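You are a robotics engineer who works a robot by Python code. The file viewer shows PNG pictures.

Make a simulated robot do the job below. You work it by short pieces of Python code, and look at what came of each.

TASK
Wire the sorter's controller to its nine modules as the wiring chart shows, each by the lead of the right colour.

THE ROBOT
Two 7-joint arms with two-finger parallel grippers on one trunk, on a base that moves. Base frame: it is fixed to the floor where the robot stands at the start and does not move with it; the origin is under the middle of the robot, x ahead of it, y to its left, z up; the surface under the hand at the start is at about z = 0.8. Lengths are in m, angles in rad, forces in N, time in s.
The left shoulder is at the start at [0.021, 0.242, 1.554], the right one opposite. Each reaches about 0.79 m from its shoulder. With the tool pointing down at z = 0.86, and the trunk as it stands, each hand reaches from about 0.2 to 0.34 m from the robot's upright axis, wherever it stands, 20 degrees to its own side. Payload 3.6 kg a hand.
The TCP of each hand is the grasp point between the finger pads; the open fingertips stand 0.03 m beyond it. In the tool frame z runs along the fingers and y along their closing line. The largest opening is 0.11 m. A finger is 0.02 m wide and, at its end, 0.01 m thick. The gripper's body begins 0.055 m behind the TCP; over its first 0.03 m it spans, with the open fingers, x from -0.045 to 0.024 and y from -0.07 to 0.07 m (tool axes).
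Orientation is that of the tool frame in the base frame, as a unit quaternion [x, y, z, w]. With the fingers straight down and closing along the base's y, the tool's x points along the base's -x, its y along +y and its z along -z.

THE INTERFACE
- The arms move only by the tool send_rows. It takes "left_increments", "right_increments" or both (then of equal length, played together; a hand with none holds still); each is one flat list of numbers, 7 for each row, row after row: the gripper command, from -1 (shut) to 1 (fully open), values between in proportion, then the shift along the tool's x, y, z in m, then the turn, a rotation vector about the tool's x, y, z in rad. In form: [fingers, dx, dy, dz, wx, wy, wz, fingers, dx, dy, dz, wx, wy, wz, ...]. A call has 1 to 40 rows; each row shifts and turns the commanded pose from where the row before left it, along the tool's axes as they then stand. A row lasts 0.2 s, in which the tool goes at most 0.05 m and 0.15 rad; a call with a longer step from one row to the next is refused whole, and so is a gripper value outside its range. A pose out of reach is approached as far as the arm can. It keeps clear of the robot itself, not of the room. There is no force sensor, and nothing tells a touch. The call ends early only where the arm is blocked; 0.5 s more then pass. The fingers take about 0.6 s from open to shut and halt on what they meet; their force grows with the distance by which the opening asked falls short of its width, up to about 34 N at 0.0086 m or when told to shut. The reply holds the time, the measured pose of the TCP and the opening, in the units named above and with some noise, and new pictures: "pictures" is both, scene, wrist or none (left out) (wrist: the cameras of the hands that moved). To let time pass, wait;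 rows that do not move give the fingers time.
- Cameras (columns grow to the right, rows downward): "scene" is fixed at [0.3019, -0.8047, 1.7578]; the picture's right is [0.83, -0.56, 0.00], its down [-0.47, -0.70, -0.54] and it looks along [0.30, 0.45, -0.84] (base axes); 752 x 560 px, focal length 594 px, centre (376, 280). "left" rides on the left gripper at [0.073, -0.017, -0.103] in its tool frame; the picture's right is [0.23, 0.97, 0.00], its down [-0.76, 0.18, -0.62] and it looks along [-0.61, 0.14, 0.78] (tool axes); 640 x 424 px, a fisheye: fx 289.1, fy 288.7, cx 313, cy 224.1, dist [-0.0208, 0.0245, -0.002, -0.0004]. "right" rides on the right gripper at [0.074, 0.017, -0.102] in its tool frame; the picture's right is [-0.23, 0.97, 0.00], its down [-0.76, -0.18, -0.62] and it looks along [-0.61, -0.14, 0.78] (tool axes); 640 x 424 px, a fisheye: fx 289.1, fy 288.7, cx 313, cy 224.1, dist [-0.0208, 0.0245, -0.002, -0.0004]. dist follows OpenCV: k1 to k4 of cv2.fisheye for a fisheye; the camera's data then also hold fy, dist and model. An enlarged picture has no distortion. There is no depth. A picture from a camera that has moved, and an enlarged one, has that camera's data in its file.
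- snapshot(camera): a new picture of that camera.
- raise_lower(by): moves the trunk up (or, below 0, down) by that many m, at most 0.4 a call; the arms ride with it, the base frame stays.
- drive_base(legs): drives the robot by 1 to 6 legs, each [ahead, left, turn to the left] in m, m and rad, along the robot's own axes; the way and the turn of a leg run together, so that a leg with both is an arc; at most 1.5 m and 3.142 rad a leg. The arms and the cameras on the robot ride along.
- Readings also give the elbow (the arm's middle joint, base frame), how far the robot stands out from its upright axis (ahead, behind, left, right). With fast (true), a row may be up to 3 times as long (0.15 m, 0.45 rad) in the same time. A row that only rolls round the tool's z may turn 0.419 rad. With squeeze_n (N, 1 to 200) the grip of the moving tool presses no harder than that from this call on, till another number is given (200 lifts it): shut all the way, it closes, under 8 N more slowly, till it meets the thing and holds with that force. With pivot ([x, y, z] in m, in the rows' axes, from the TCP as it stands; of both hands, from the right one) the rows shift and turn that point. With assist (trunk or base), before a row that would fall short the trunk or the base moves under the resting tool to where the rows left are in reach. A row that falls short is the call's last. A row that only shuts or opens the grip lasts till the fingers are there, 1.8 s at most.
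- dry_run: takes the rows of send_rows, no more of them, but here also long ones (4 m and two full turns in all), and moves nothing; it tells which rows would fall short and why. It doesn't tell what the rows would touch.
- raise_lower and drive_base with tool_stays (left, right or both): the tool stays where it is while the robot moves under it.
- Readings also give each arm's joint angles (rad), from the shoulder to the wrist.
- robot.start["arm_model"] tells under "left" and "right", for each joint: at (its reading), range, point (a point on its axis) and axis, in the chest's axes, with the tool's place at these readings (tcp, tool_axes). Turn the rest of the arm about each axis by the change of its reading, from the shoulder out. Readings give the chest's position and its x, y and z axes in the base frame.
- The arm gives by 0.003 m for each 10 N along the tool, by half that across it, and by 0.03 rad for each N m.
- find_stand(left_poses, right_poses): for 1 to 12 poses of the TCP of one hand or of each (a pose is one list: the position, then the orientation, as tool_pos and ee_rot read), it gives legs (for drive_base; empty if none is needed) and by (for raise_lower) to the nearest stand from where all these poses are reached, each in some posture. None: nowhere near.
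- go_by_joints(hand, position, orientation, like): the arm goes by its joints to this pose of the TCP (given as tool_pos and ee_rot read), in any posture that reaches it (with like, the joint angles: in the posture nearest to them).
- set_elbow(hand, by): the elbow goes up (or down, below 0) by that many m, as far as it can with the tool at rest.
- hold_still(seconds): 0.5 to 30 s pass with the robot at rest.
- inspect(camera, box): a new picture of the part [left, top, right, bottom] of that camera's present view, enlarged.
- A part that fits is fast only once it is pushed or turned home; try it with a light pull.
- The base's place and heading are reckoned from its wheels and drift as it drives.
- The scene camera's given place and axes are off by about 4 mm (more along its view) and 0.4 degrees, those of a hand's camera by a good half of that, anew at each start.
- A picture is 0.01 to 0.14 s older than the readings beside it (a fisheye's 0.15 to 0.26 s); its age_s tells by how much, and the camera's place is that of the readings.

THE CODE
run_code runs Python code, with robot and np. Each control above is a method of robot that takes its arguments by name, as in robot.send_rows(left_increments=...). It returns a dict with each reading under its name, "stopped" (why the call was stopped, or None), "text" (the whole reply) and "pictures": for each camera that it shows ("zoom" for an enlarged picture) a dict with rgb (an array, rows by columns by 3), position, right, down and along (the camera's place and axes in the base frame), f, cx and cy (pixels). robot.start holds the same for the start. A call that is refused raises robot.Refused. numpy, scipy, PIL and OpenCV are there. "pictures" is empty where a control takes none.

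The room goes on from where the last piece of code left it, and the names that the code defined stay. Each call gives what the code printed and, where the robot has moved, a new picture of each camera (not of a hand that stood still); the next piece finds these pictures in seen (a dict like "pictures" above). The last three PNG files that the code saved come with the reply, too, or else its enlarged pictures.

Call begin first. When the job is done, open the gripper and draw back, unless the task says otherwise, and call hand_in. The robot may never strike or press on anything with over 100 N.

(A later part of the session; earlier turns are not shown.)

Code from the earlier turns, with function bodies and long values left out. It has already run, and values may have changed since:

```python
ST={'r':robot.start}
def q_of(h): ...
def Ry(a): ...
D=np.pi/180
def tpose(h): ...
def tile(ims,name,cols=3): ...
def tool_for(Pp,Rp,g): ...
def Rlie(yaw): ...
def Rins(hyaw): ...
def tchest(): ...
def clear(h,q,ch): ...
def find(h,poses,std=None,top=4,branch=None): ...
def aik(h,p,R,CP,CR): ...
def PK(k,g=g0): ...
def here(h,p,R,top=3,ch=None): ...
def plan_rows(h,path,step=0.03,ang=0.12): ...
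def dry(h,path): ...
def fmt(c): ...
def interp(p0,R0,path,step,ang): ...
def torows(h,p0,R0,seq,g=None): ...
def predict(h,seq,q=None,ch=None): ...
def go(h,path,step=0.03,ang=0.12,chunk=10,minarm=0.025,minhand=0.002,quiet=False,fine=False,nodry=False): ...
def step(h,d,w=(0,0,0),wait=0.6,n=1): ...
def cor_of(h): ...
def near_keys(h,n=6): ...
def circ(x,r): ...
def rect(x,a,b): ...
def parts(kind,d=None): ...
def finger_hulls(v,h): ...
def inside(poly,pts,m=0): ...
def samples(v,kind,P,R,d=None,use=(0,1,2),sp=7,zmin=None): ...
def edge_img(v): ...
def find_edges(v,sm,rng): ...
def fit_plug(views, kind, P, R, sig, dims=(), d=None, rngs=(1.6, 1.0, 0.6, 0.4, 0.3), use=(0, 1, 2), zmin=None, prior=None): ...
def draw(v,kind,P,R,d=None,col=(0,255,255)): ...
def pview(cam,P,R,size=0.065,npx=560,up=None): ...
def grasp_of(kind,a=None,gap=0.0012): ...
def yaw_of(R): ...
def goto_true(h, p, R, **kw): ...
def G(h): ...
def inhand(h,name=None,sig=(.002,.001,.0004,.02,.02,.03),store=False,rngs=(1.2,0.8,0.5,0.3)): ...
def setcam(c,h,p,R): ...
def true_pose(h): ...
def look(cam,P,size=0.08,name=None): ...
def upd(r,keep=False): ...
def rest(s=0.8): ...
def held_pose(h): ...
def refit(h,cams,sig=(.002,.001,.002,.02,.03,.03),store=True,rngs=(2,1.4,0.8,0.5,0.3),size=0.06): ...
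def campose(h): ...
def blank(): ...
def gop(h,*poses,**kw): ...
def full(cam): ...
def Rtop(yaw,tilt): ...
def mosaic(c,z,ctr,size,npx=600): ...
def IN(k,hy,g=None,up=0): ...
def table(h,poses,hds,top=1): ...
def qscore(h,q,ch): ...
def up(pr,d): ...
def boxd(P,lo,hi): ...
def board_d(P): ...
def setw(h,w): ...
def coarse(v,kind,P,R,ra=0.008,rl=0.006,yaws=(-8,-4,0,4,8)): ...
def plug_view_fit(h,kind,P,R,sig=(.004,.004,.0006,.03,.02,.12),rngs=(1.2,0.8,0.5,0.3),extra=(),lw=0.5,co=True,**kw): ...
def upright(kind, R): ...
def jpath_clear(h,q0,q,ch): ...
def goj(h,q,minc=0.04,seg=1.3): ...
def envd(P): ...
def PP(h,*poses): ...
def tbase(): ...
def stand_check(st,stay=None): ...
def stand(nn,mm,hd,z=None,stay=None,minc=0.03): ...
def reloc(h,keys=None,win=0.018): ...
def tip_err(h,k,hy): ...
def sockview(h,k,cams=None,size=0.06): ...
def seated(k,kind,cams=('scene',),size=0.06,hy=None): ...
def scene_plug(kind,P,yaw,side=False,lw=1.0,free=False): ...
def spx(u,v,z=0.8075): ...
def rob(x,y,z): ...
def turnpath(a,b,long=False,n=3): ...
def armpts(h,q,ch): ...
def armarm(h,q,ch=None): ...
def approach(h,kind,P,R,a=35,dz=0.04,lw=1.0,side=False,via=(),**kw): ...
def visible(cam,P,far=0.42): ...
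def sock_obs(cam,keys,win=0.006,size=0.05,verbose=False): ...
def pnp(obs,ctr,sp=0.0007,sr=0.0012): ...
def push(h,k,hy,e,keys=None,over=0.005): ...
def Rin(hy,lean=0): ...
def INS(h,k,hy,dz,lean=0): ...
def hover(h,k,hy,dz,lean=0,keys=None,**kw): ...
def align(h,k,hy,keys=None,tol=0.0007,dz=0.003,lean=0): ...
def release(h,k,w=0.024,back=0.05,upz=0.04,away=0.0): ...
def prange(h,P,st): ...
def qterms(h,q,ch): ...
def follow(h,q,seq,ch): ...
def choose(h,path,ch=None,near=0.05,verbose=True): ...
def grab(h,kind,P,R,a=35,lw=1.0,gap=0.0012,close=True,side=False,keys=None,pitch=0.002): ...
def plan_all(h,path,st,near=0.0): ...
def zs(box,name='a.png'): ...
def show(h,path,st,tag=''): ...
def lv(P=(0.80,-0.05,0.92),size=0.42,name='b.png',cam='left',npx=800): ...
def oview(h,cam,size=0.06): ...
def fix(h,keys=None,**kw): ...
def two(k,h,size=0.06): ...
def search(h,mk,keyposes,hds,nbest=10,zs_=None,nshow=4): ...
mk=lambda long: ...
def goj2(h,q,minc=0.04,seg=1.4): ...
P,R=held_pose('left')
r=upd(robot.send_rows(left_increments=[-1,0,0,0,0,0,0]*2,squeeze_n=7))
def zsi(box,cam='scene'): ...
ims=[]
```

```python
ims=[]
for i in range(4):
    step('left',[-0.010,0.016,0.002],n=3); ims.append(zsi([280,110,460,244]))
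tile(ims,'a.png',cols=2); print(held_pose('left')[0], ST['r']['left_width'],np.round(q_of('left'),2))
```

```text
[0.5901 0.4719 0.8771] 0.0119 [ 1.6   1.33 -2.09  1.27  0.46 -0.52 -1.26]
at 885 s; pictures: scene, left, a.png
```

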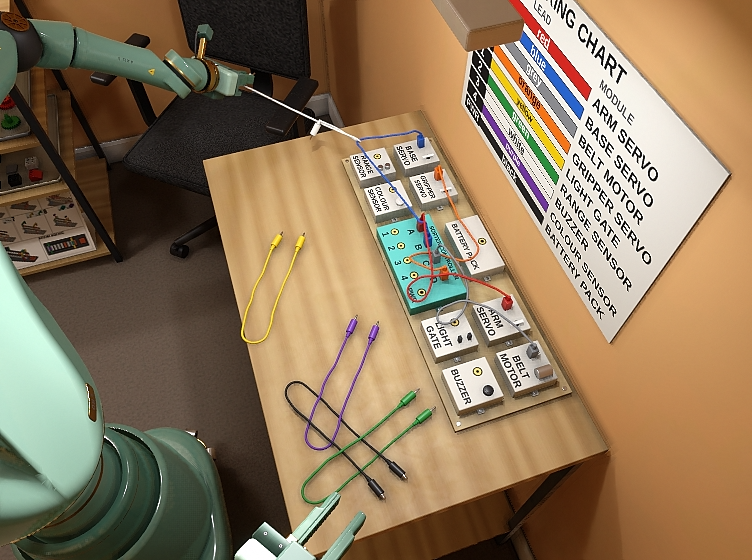

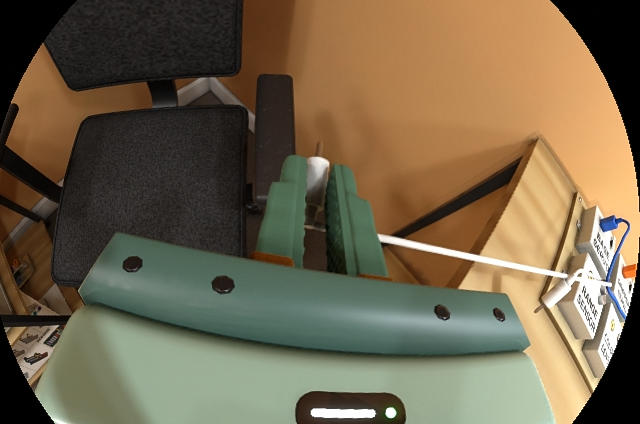

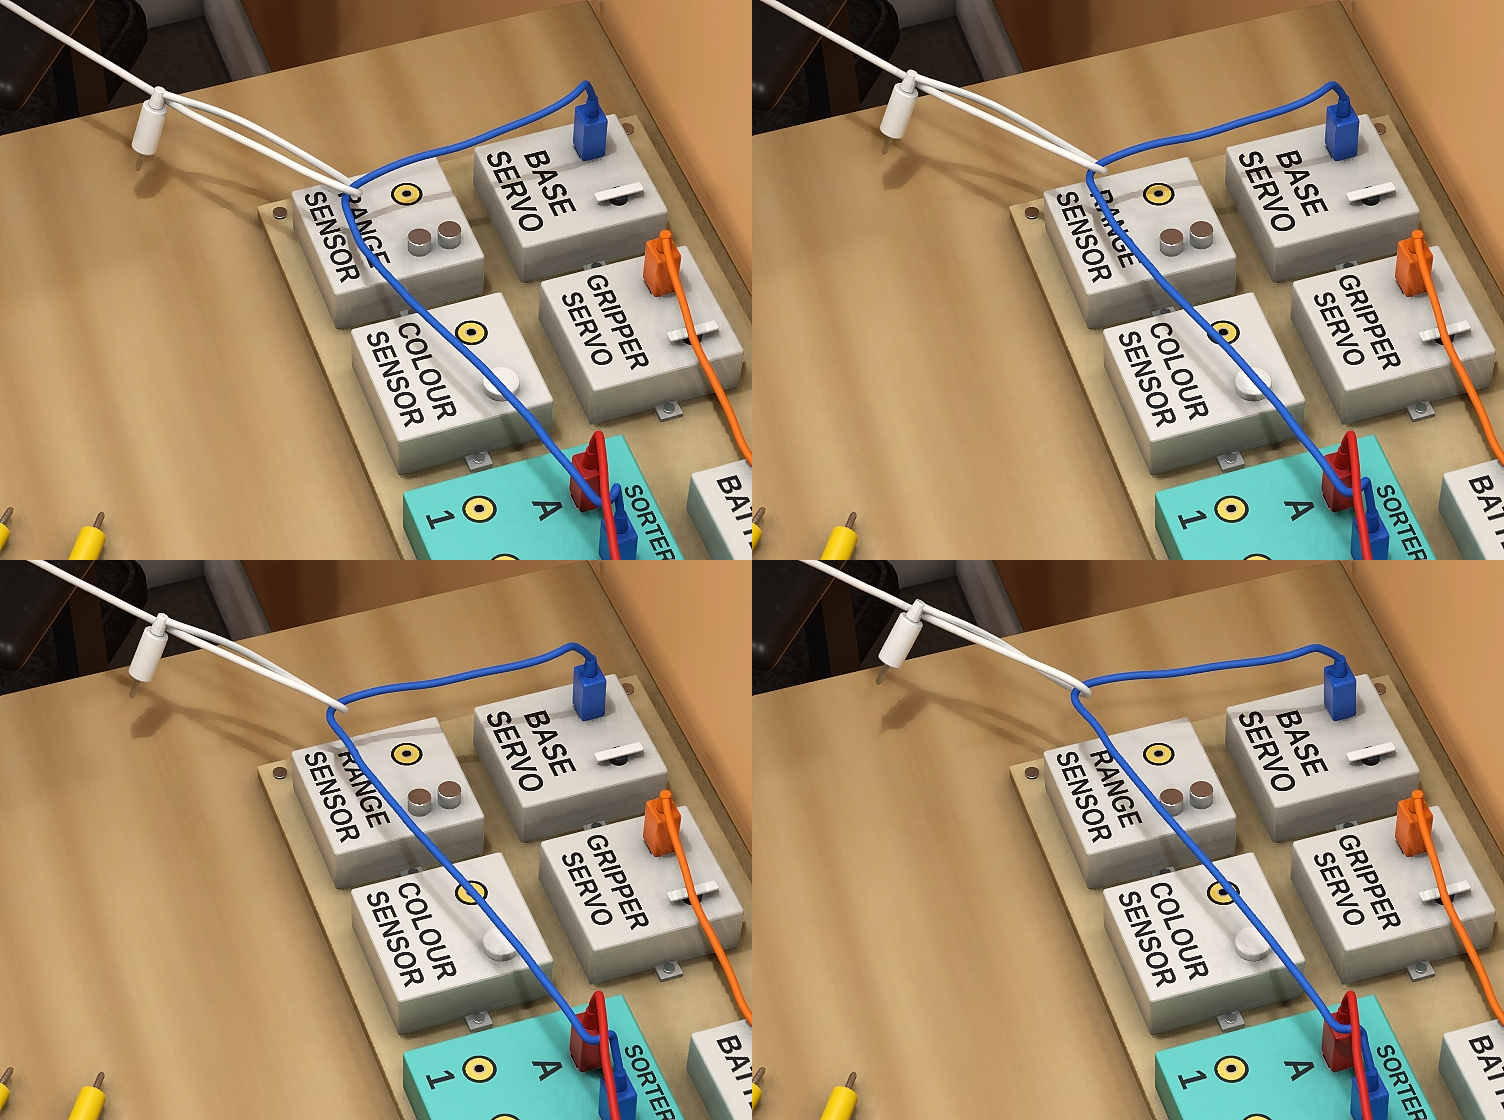

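```python
ims=[]
step('left',[0.010,-0.016,-0.03],n=4); ims.append(zsi([280,110,460,244]))
step('left',[0.0,0.0,-0.04],n=4); ims.append(zsi([280,110,460,244]))
tile(ims,'a.png',cols=2); print(held_pose('left')[0], ST['r']['left_width'],np.round(q_of('left'),2),fmt(clear('left',q_of('left'),tchest())))
```

```text
[0.5976 0.4546 0.8059] 0.0118 [ 1.33  1.17 -1.99  1.1   0.2  -0.49 -0.93] {'hand': 0.051, 'arm': 0.085, 'wall': 0.459, 'body': 0.266, 'lim': 0.573, 'elbow': 1.103}
at 889 s; pictures: scene, left, a.png
```

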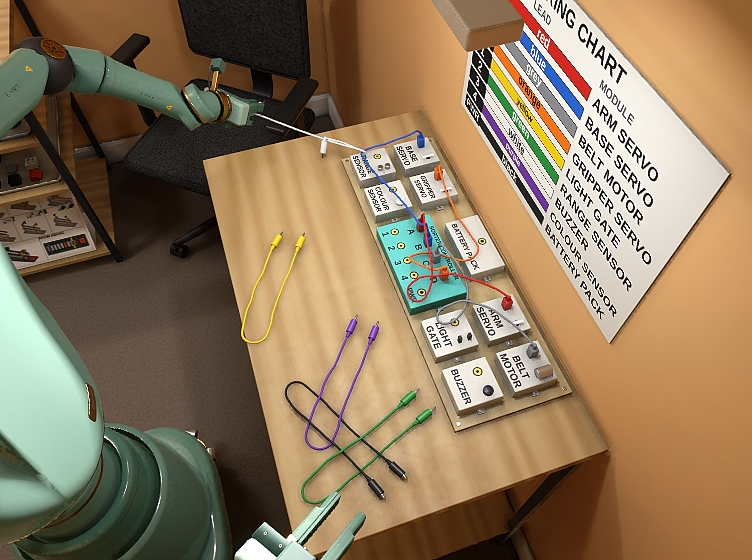

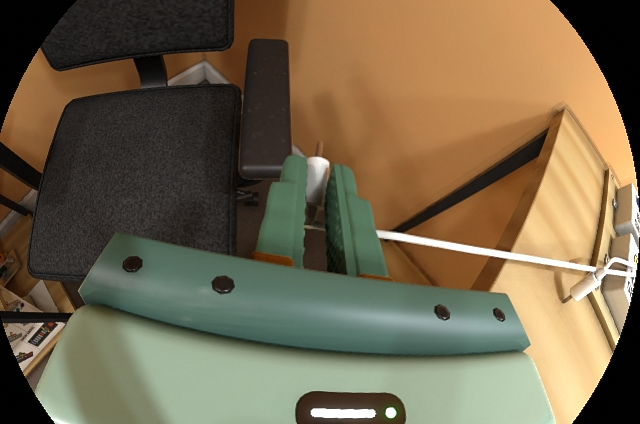

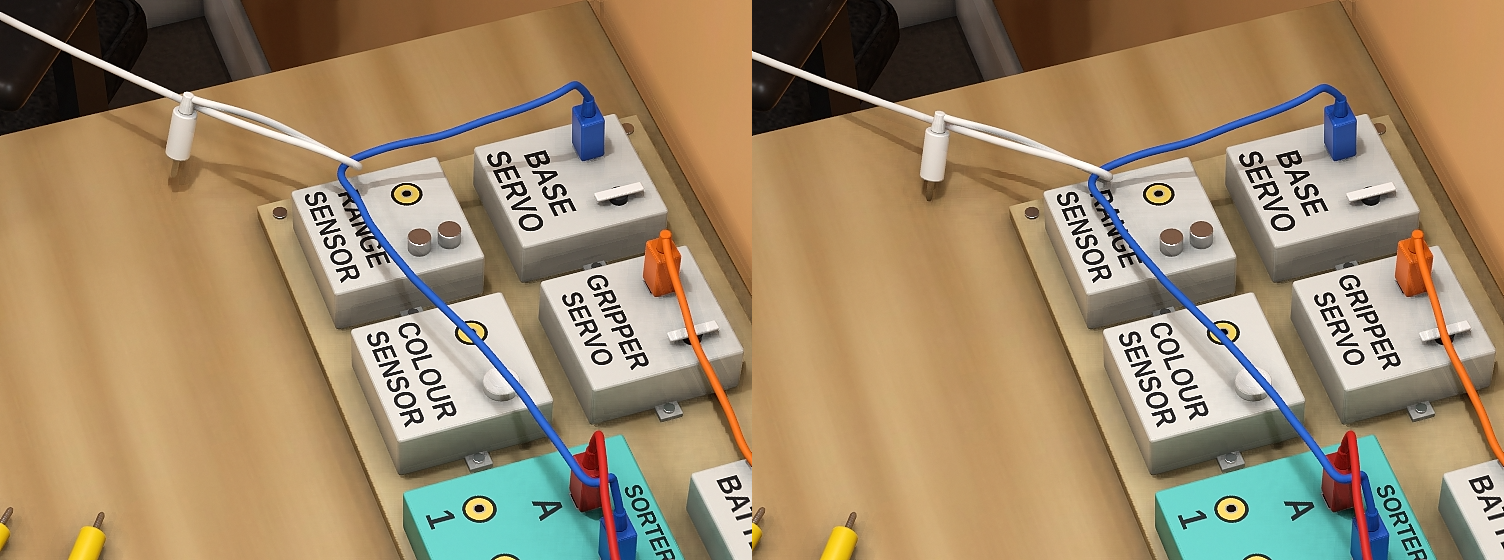

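```python
ims=[]
for i in range(4):
    step('left',[-0.008,0.012,-0.001],n=3); ims.append(zsi([295,110,445,222]))
tile(ims,'a.png',cols=2); print(held_pose('left')[0], ST['r']['left_width'],np.round(q_of('left'),2),fmt(clear('left',q_of('left'),tchest())))
```

```text
[0.5688 0.5045 0.8023] 0.0119 [ 1.23  1.21 -1.91  0.98  0.   -0.32 -0.85] {'hand': 0.084, 'arm': 0.097, 'wall': 0.49, 'body': 0.267, 'lim': 0.653, 'elbow': 0.977}
at 900 s; pictures: scene, left, a.png
```

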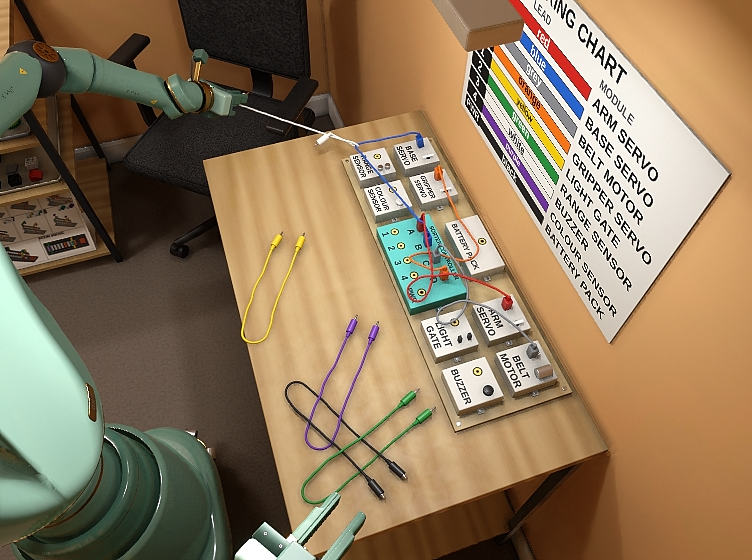

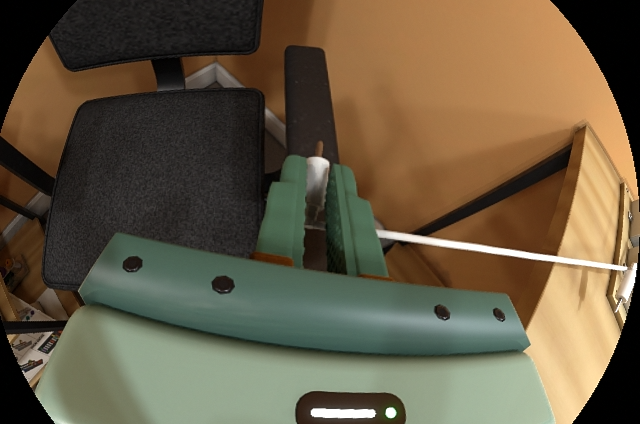

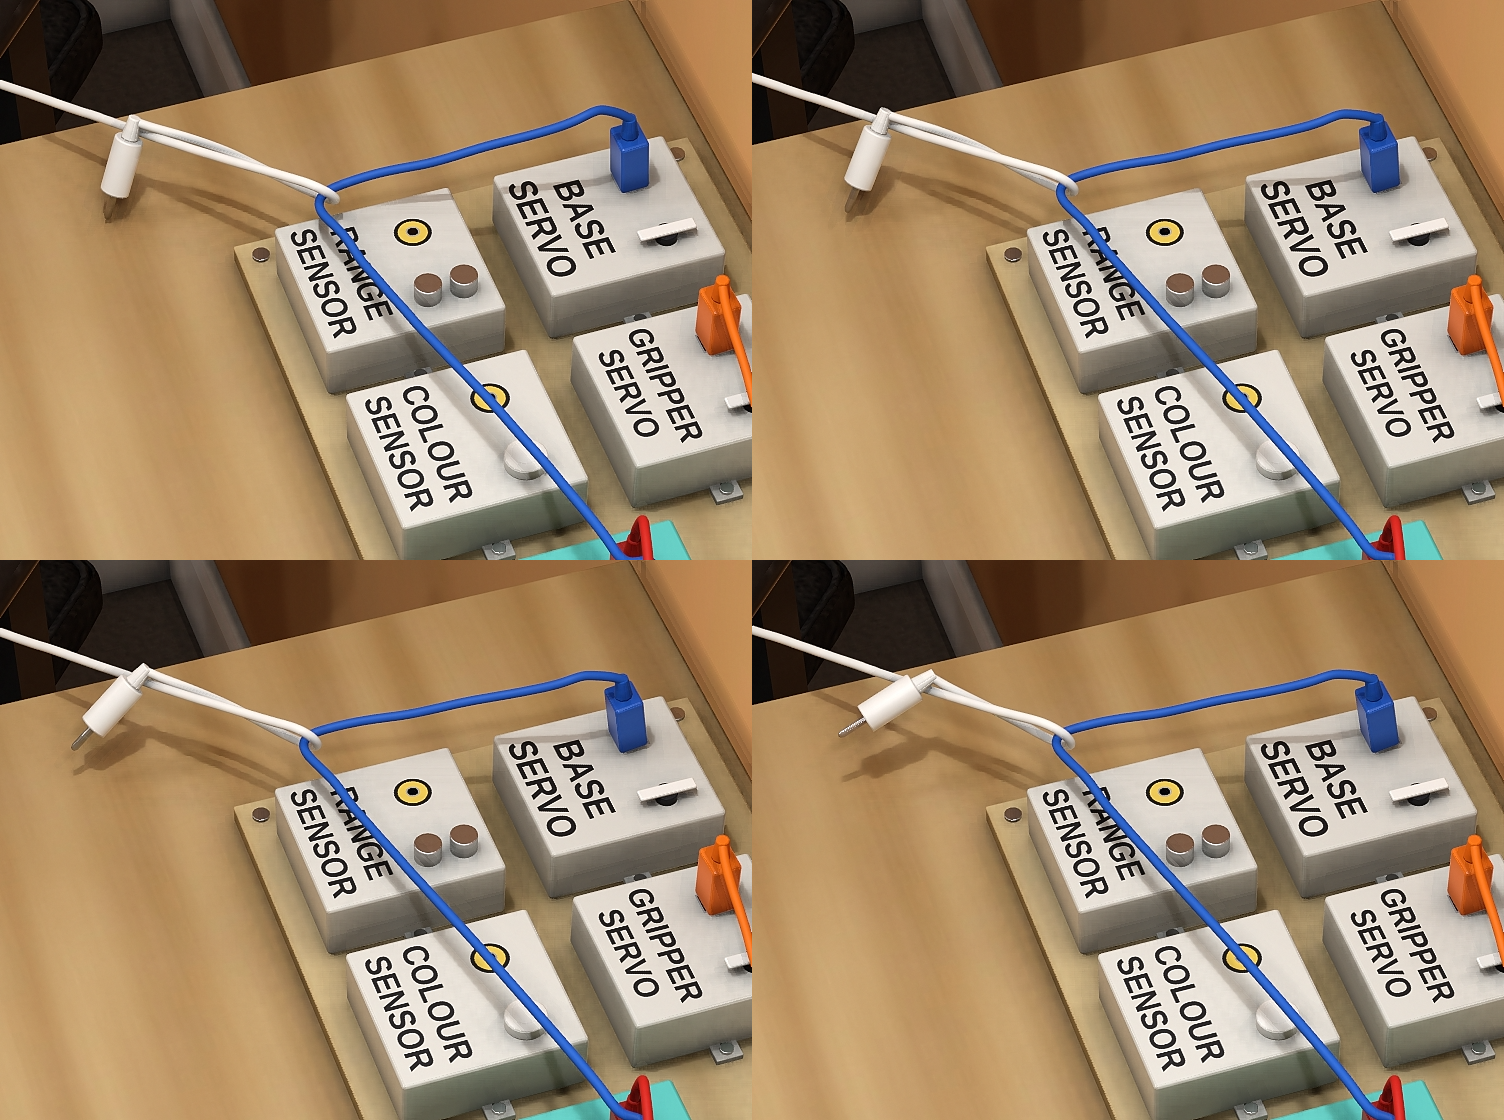

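```python
ims=[]
for i in range(4):
    step('left',[-0.010,0.009,0.001],n=3); ims.append(zsi([295,110,445,222]))
tile(ims,'a.png',cols=2); print(held_pose('left')[0], ST['r']['left_width'],np.round(q_of('left'),2),fmt(clear('left',q_of('left'),tchest())))
```

```text
[0.5288 0.5423 0.8063] 0.0119 [ 1.07  1.29 -1.74  0.94 -0.26 -0.2  -0.72] {'hand': 0.113, 'arm': 0.127, 'wall': 0.53, 'body': 0.27, 'lim': 0.829, 'elbow': 0.939}
at 907 s; pictures: scene, left, a.png
```

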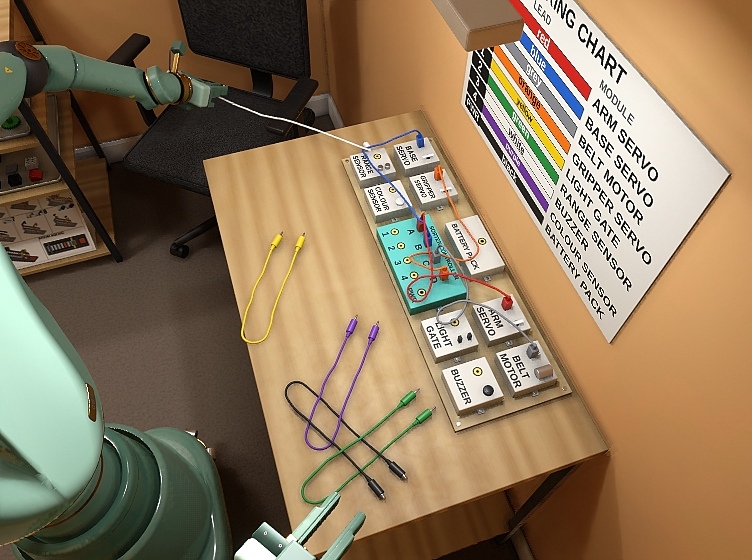

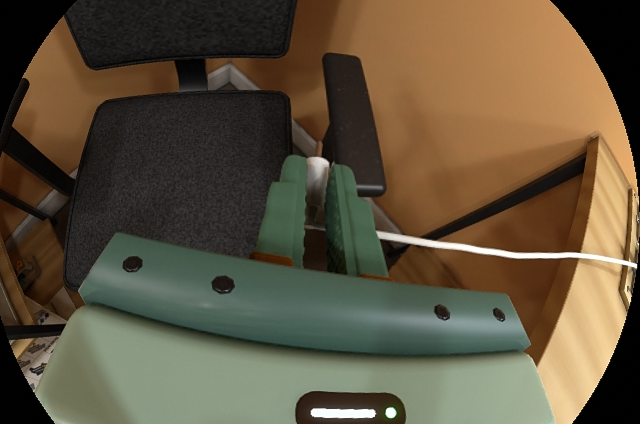

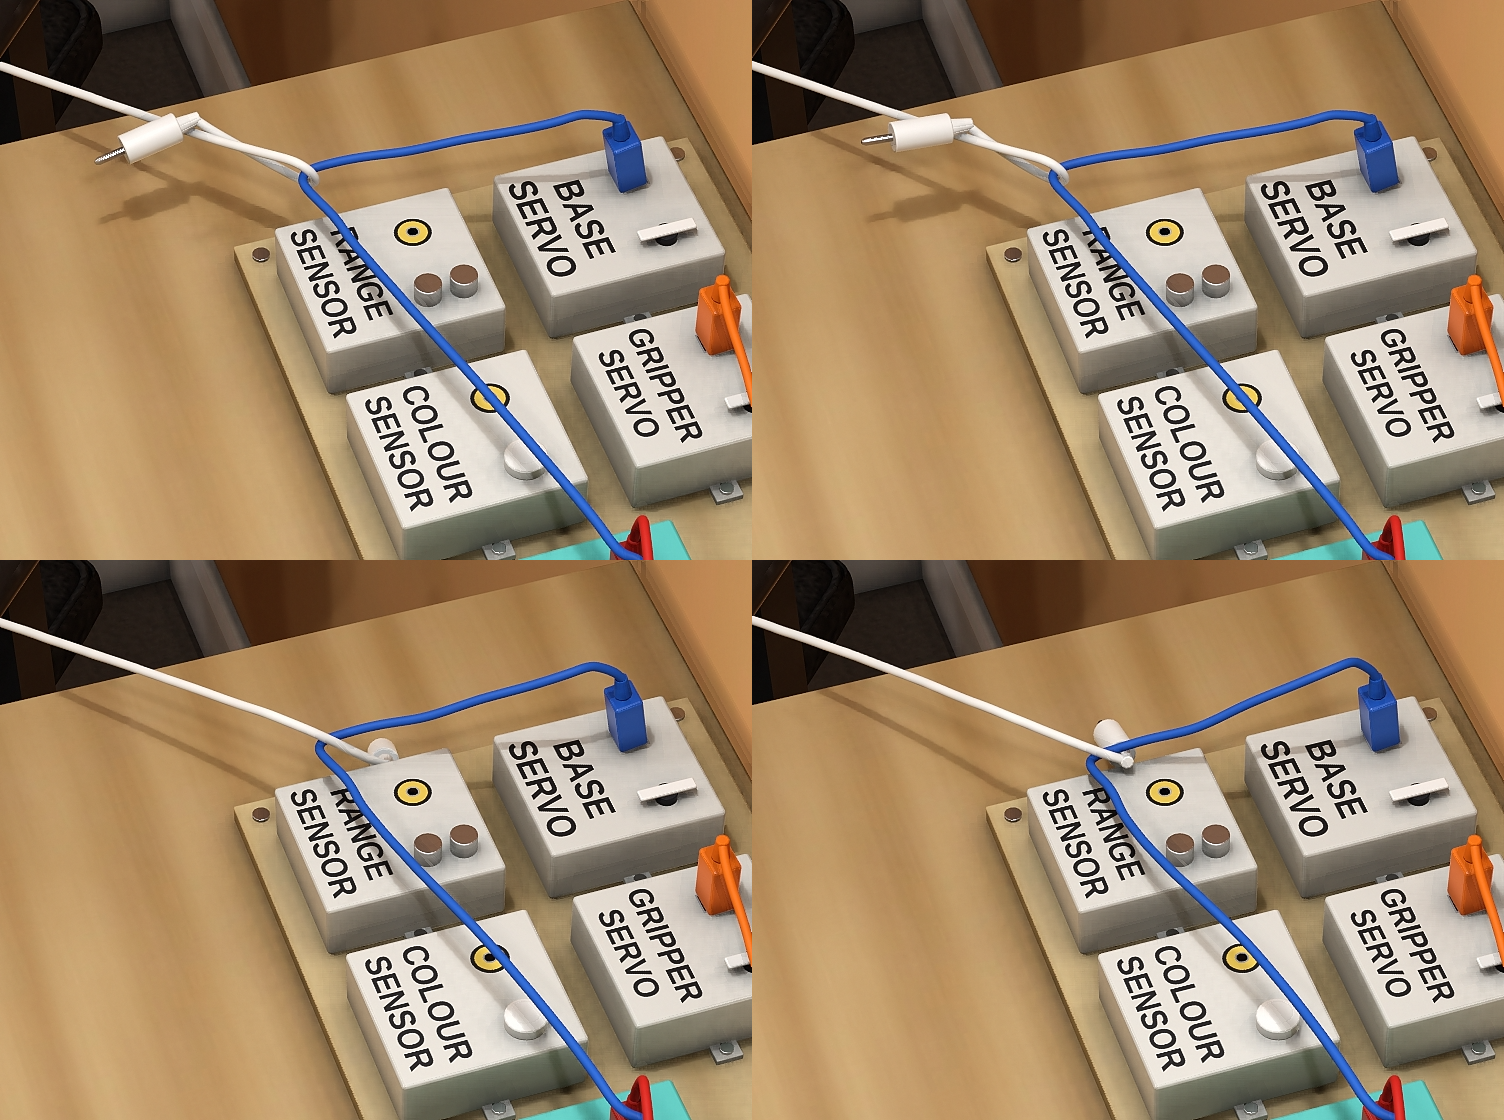

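```python
step('left',[0.01,-0.02,0.04],n=2,wait=0)
r=upd(robot.send_rows(left_increments=[-1,0,0,0,0,0,0]*2,squeeze_n=200)); print(r['left_width'])
P,R=held_pose('left'); cur=tpose('left')
Rup=Rlie(39)@Ry(-20*D)
pth=PP('left',((0.58,0.45,1.03),R),((0.64,0.36,1.19),Rlie(39)@Ry(-10*D)),((0.68,0.28,1.28),Rup))
print(predict('left',interp(*cur,pth,.04,.15))); print(dry('left',pth))
go('left',pth[:2]); rest(0.5); zs([280,60,460,220],'a.png')
```

```text
0.0112
(True, array([ 2.256 ,  1.1071, -1.8395,  1.6991,  1.0482, -1.5595, -1.3855]), {'hand': 0.093, 'arm': 0.149, 'wall': 0.402, 'body': 0.267, 'lim': 0.379, 'elbow': 1.281})
every row is in reach
left err mm [ 0.5  2.6 -1.3] deg [-0.28 -0.23 -0.37] q [ 2.05  1.35 -1.7   1.7   1.07 -1.38 -1.62] {'hand': 0.165, 'arm': 0.21, 'wall': 0.433, 'body': 0.276, 'lim': 0.81, 'elbow': 1.703}
at 914 s; pictures: scene, left, a.png
```

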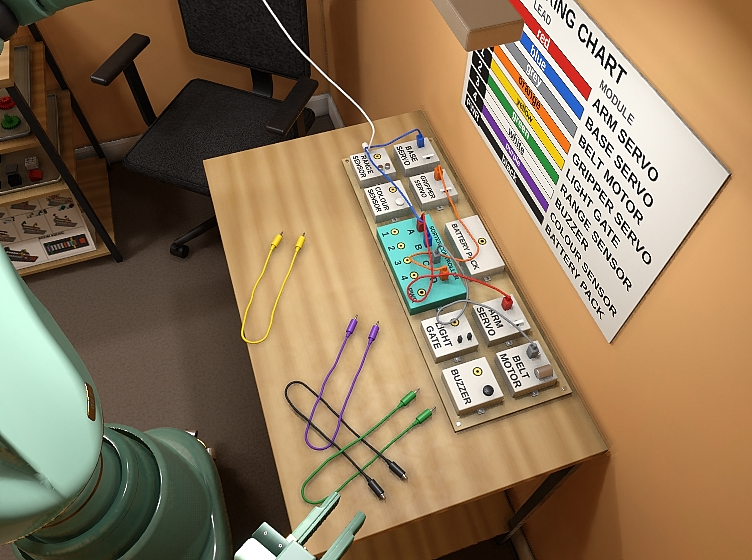

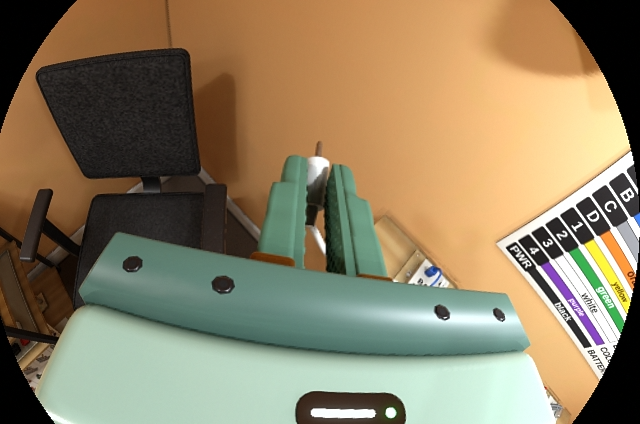

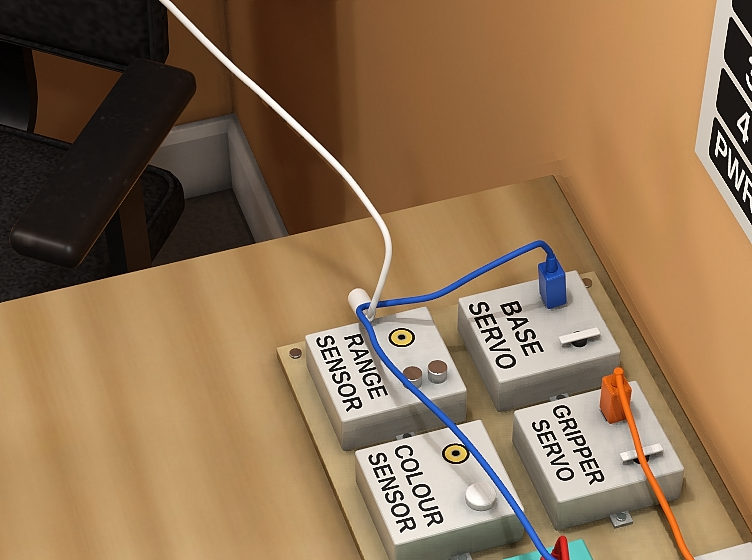

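```python
pth=PP('left',((0.67,0.29,1.28),Rup),((0.64,0.27,1.325),Rlie(39)@Ry(-24*D)))
print(predict('left',interp(*tpose('left'),pth,.04,.15)))
go('left',pth,step=0.02); rest(1.0); zs([280,60,460,220],'a.png'); lv(P=(0.72,0.2,0.9),size=0.35,name='b.png',cam='right');
```

```text
(True, array([ 2.1955,  1.1788, -1.6145,  1.8409,  1.0736, -1.7354, -1.4079]), {'hand': 0.098, 'arm': 0.155, 'wall': 0.412, 'body': 0.269, 'lim': 0.672, 'elbow': 1.726})
left err mm [-1.2 -1.1  2.7] deg [-0.04  0.02 -0.03] q [ 2.21  1.18 -1.64  1.84  1.08 -1.73 -1.4 ] {'hand': 0.101, 'arm': 0.157, 'wall': 0.445, 'body': 0.27, 'lim': 0.673, 'elbow': 1.84}
at 918 s; pictures: scene, left, a.png, b.png
```

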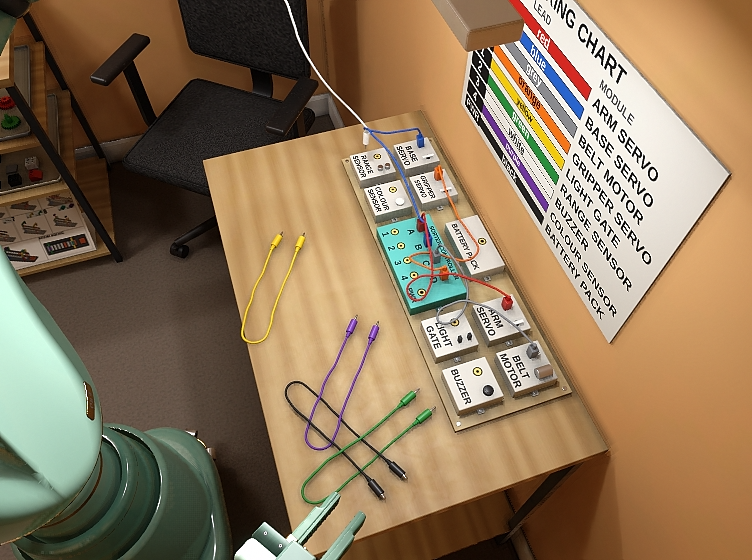

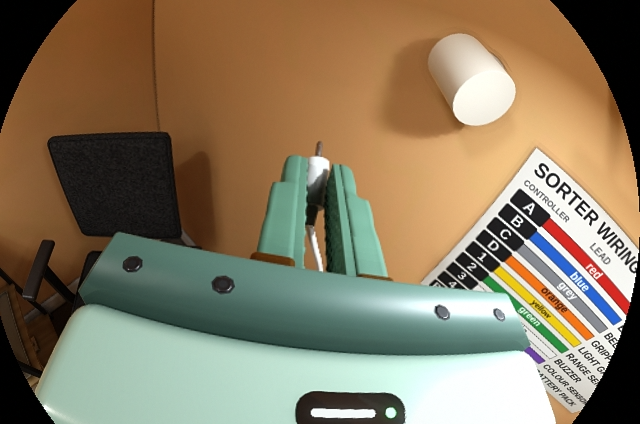

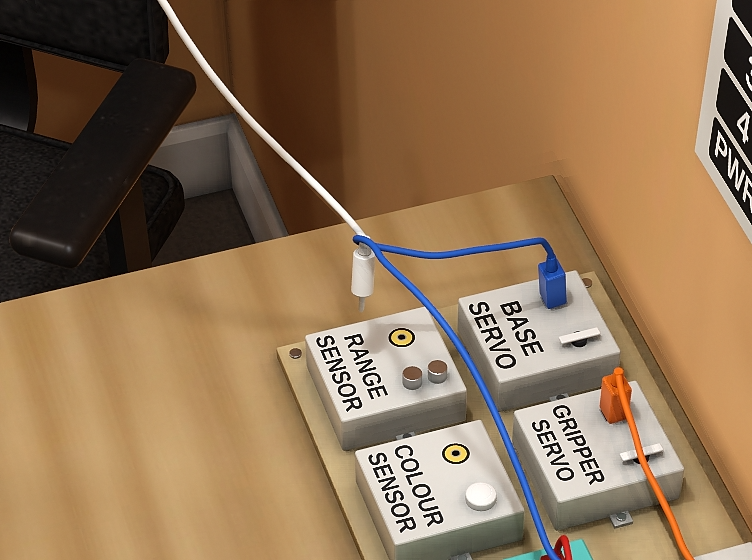

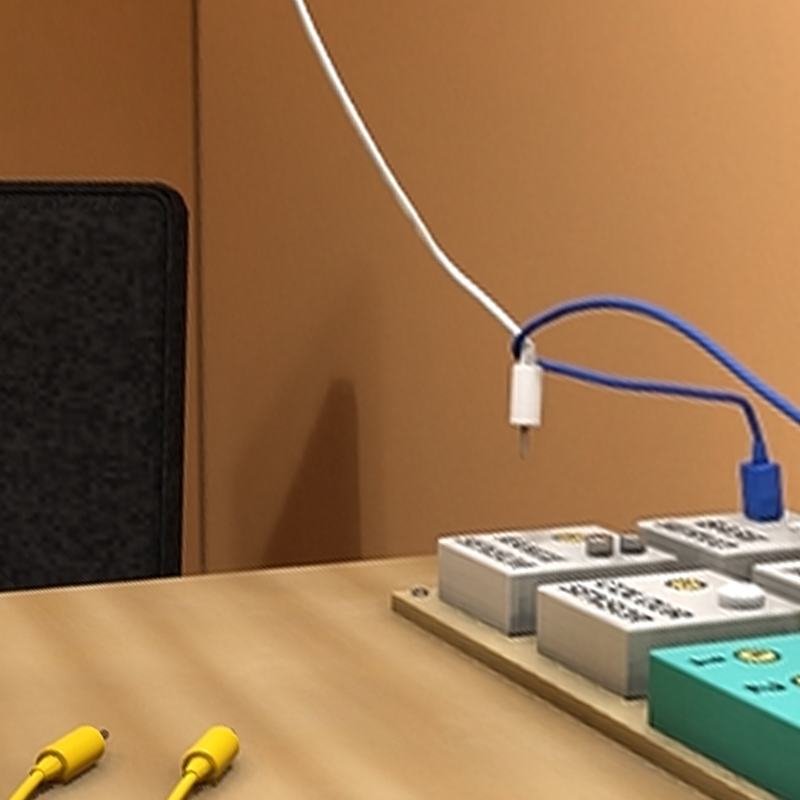

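```python
Rup2=Rlie(25)@Ry(-24*D)
pth=PP('left',((0.72,0.15,1.325),Rup2),((0.81,0.06,1.325),Rup2))
print(predict('left',interp(*tpose('left'),pth,.04,.15))); print(dry('left',pth))
go('left',pth,step=0.02); rest(1.0); zs([300,60,500,240],'a.png'); lv(P=(0.78,0.1,0.9),size=0.35,name='b.png',cam='right');
```

```text
(True, array([ 2.0824,  0.5206, -1.653 ,  1.2576,  0.9711, -1.4454, -1.4408]), {'hand': 0.038, 'arm': 0.079, 'wall': 0.304, 'body': 0.216, 'lim': 0.689, 'elbow': 1.258})
every row is in reach
left err mm [ 0.8 -0.  -2.3] deg [ 0.14 -0.11  0.22] q [ 2.12  0.52 -1.69  1.25  0.99 -1.44 -1.43] {'hand': 0.039, 'arm': 0.079, 'wall': 0.304, 'body': 0.216, 'lim': 0.852, 'elbow': 1.25}
at 924 s; pictures: scene, left, a.png, b.png
```

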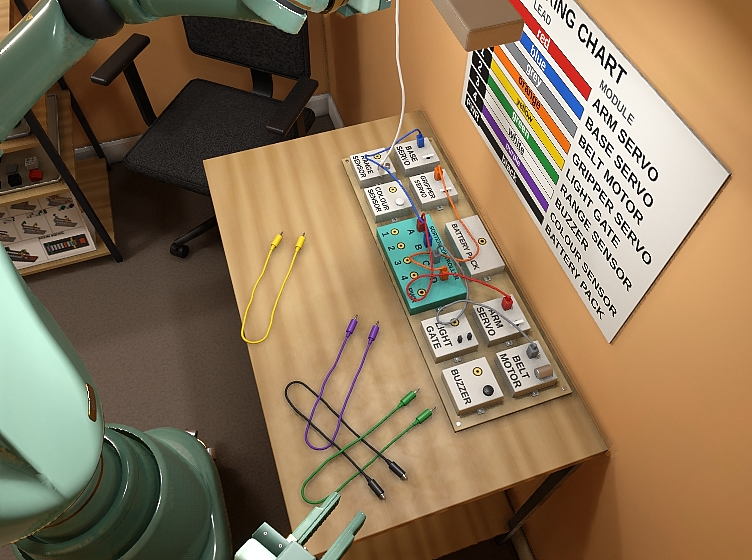

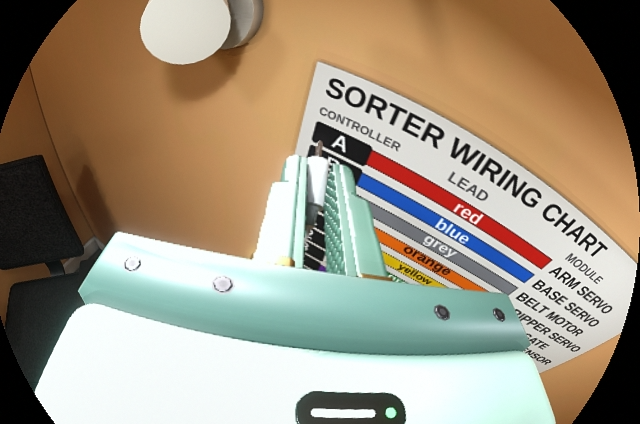

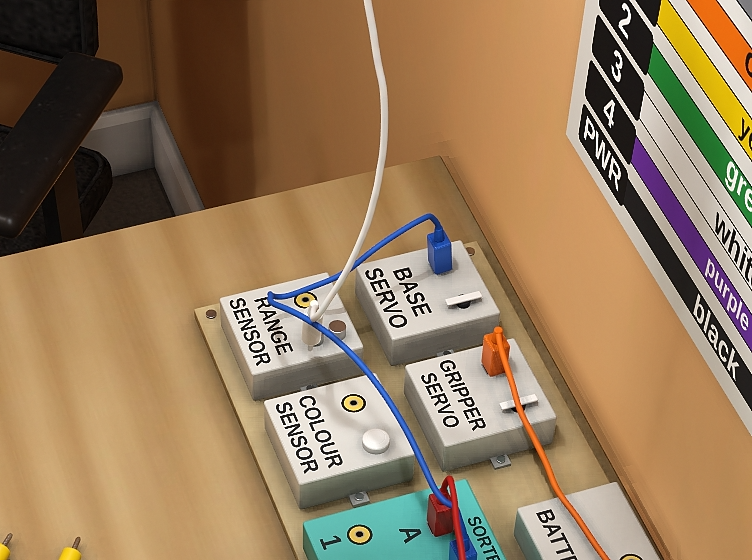

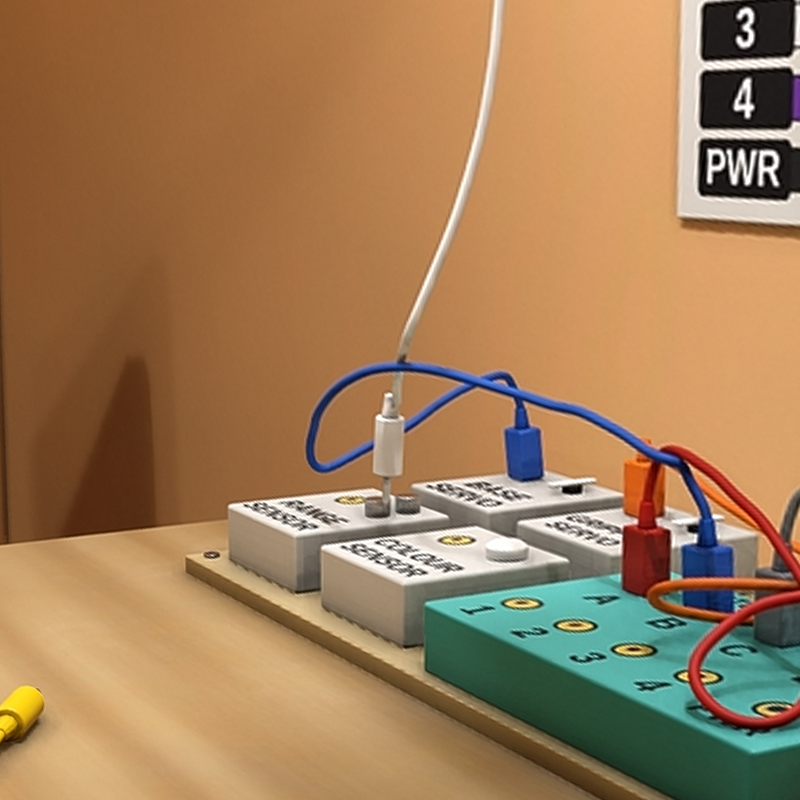

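```python
Rup3=Rlie(20)@Ry(-72*D)
pth=PP('left',((0.825,0.065,1.35),Rlie(22)@Ry(-50*D)),((0.825,0.065,1.40),Rup3),((0.82,0.065,1.44),Rup3))
print(predict('left',interp(*tpose('left'),pth,.04,.15))); print(dry('left',pth))
go('left',pth,step=0.02); rest(1.0); zs([300,60,500,240],'a.png'); lv(P=(0.78,0.1,0.93),size=0.35,name='b.png',cam='right');
```

```text
(True, array([ 2.0317,  0.4903, -1.8289,  1.063 , -0.1507, -1.1716, -0.8199]), {'hand': 0.05, 'arm': 0.1, 'wall': 0.253, 'body': 0.212, 'lim': 0.734, 'elbow': 1.063})
every row is in reach
left err mm [-0.2  0.6 -0.4] deg [ 0.24  0.11 -0.12] q [ 2.04  0.5  -1.82  1.07 -0.15 -1.16 -0.84] {'hand': 0.06, 'arm': 0.143, 'wall': 0.259, 'body': 0.213, 'lim': 0.746, 'elbow': 1.073}
at 930 s; pictures: scene, left, a.png, b.png
```

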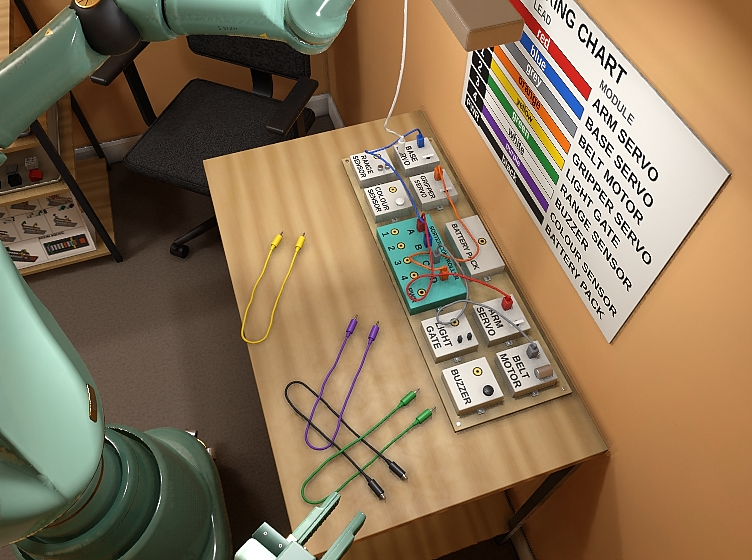

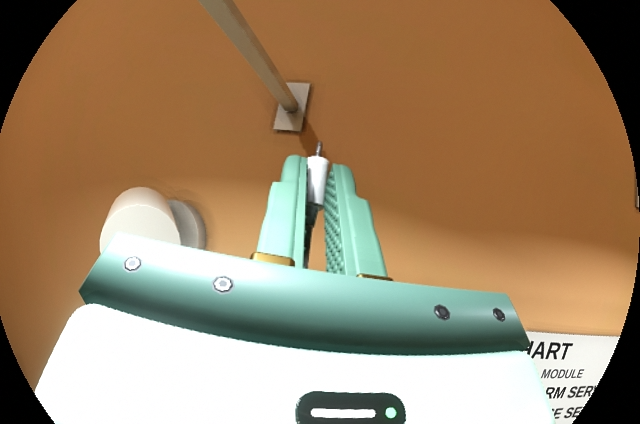

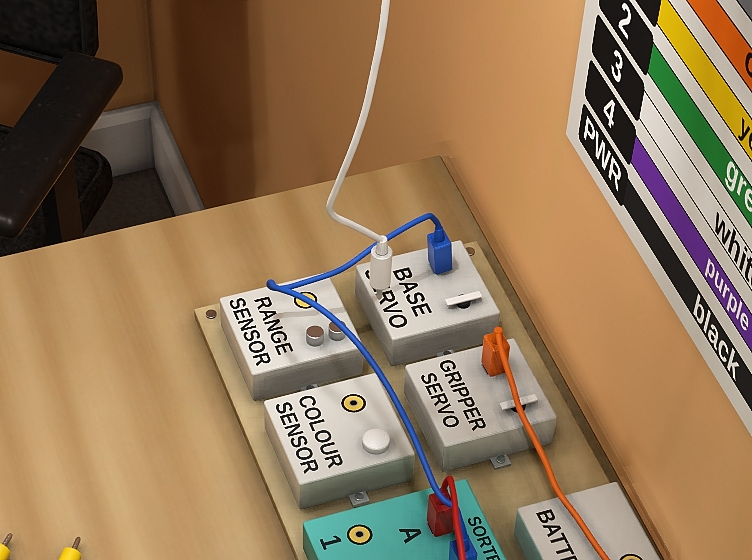

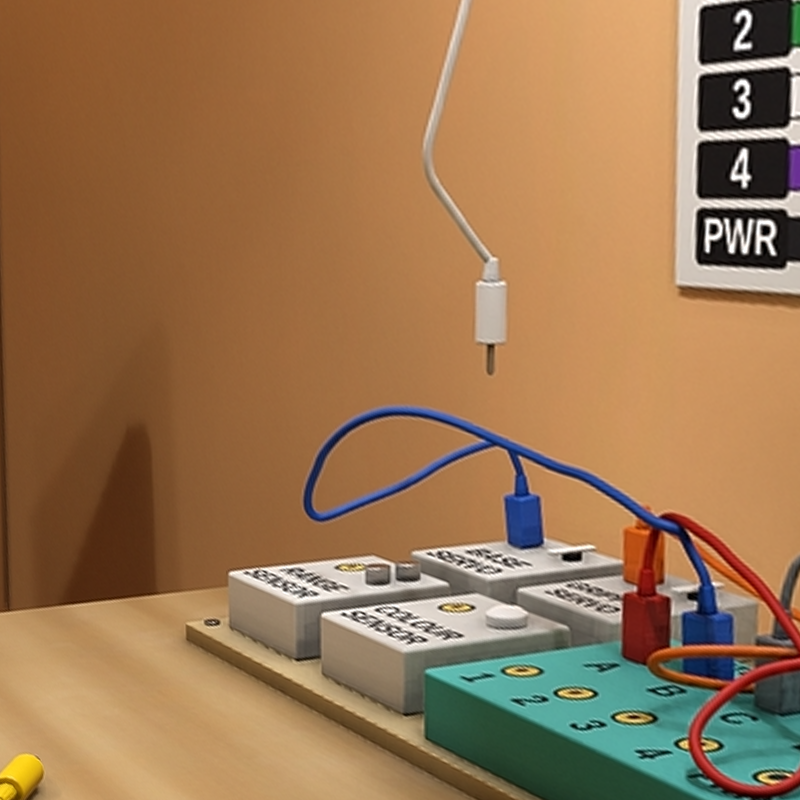

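```python
pth=PP('left',((0.72,0.14,1.435),Rup3),((0.66,0.21,1.41),Rlie(30)@Ry(-55*D)),((0.65,0.22,1.33),Rlie(39)@Ry(-24*D)))
print(predict('left',interp(*tpose('left'),pth,.04,.15))); print(dry('left',pth))
go('left',pth,step=0.015); rest(2.0); zs([230,80,430,260],'a.png')
```

```text
(True, array([ 2.2937,  1.0545, -1.7176,  1.8419,  1.1654, -1.8517, -1.2625]), {'hand': 0.061, 'arm': 0.143, 'wall': 0.284, 'body': 0.227, 'lim': 0.612, 'elbow': 1.241})
every row is in reach
left err mm [ 0.9 -1.5  0.9] deg [-0.29  0.09  0.57] q [ 2.31  1.04 -1.73  1.84  1.18 -1.87 -1.25] {'hand': 0.09, 'arm': 0.146, 'wall': 0.435, 'body': 0.263, 'lim': 0.654, 'elbow': 1.838}
at 937 s; pictures: scene, left, a.png
```

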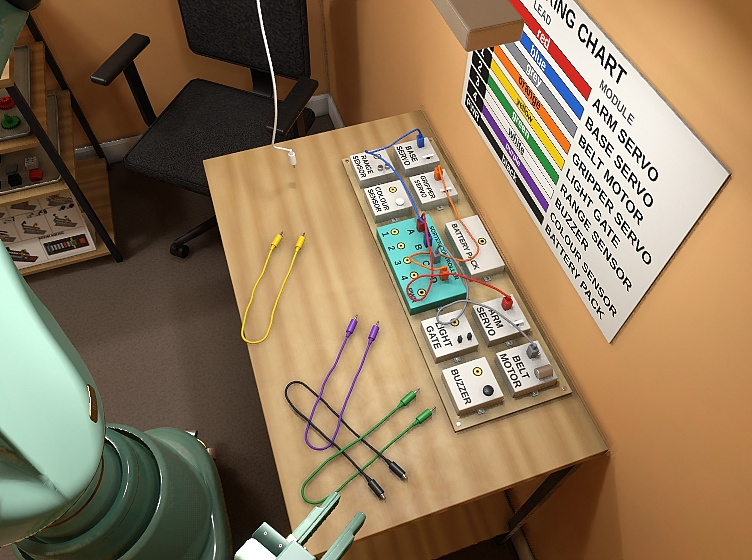

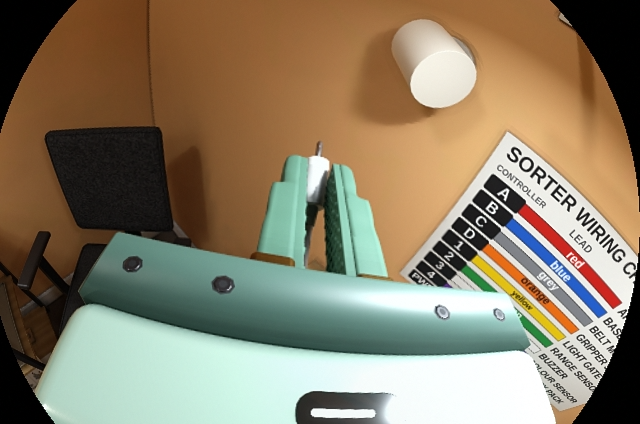

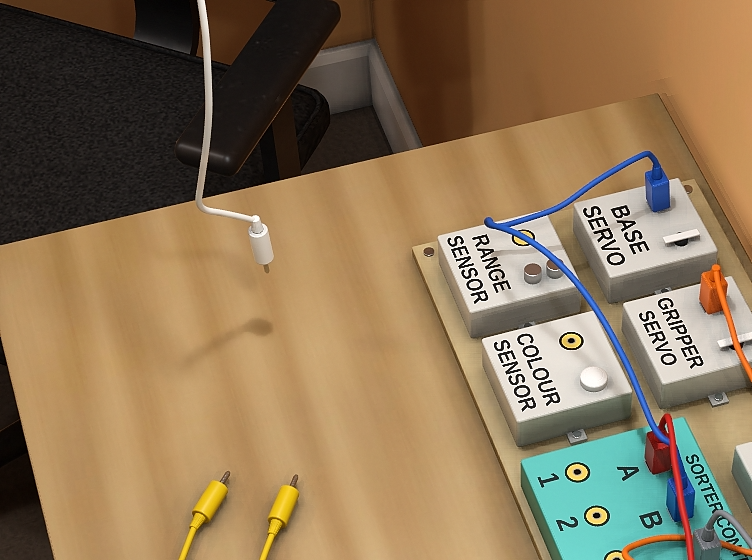

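```python
gl=G('left')
pth=PP('left',((0.66,0.20,1.285),Rlie(39)@Ry(-20*D)),((0.65,0.12,1.22),Rlie(39)@Ry(-12*D)),((0.66,0.0,1.10),Rlie(39)))
mid=pth[-1]; end=tool_for(np.array([0.68,-0.08,1.0]),Rins(0),gl)
p2=pth+turnpath(mid,end,False,4)
print(predict('left',interp(*tpose('left'),p2,.04,.15))); print(dry('left',p2))
go('left',pth,step=0.015); rest(); zs([230,80,430,260],'a.png')
```

```text
(True, array([ 1.8397,  0.5938, -1.7346,  1.6736,  1.511 , -1.4238,  1.5954]), {'hand': 0.094, 'arm': 0.152, 'wall': 0.342, 'body': 0.208, 'lim': 0.572, 'elbow': 1.571})
every row is in reach
left err mm [-1.1 -0.3 -0.9] deg [0.11 0.04 0.06] q [ 2.02  0.54 -1.86  1.82  1.62 -2.13 -0.5 ] {'hand': 0.222, 'arm': 0.239, 'wall': 0.399, 'body': 0.218, 'lim': 0.691, 'elbow': 1.822}
at 946 s; pictures: scene, left, a.png
```

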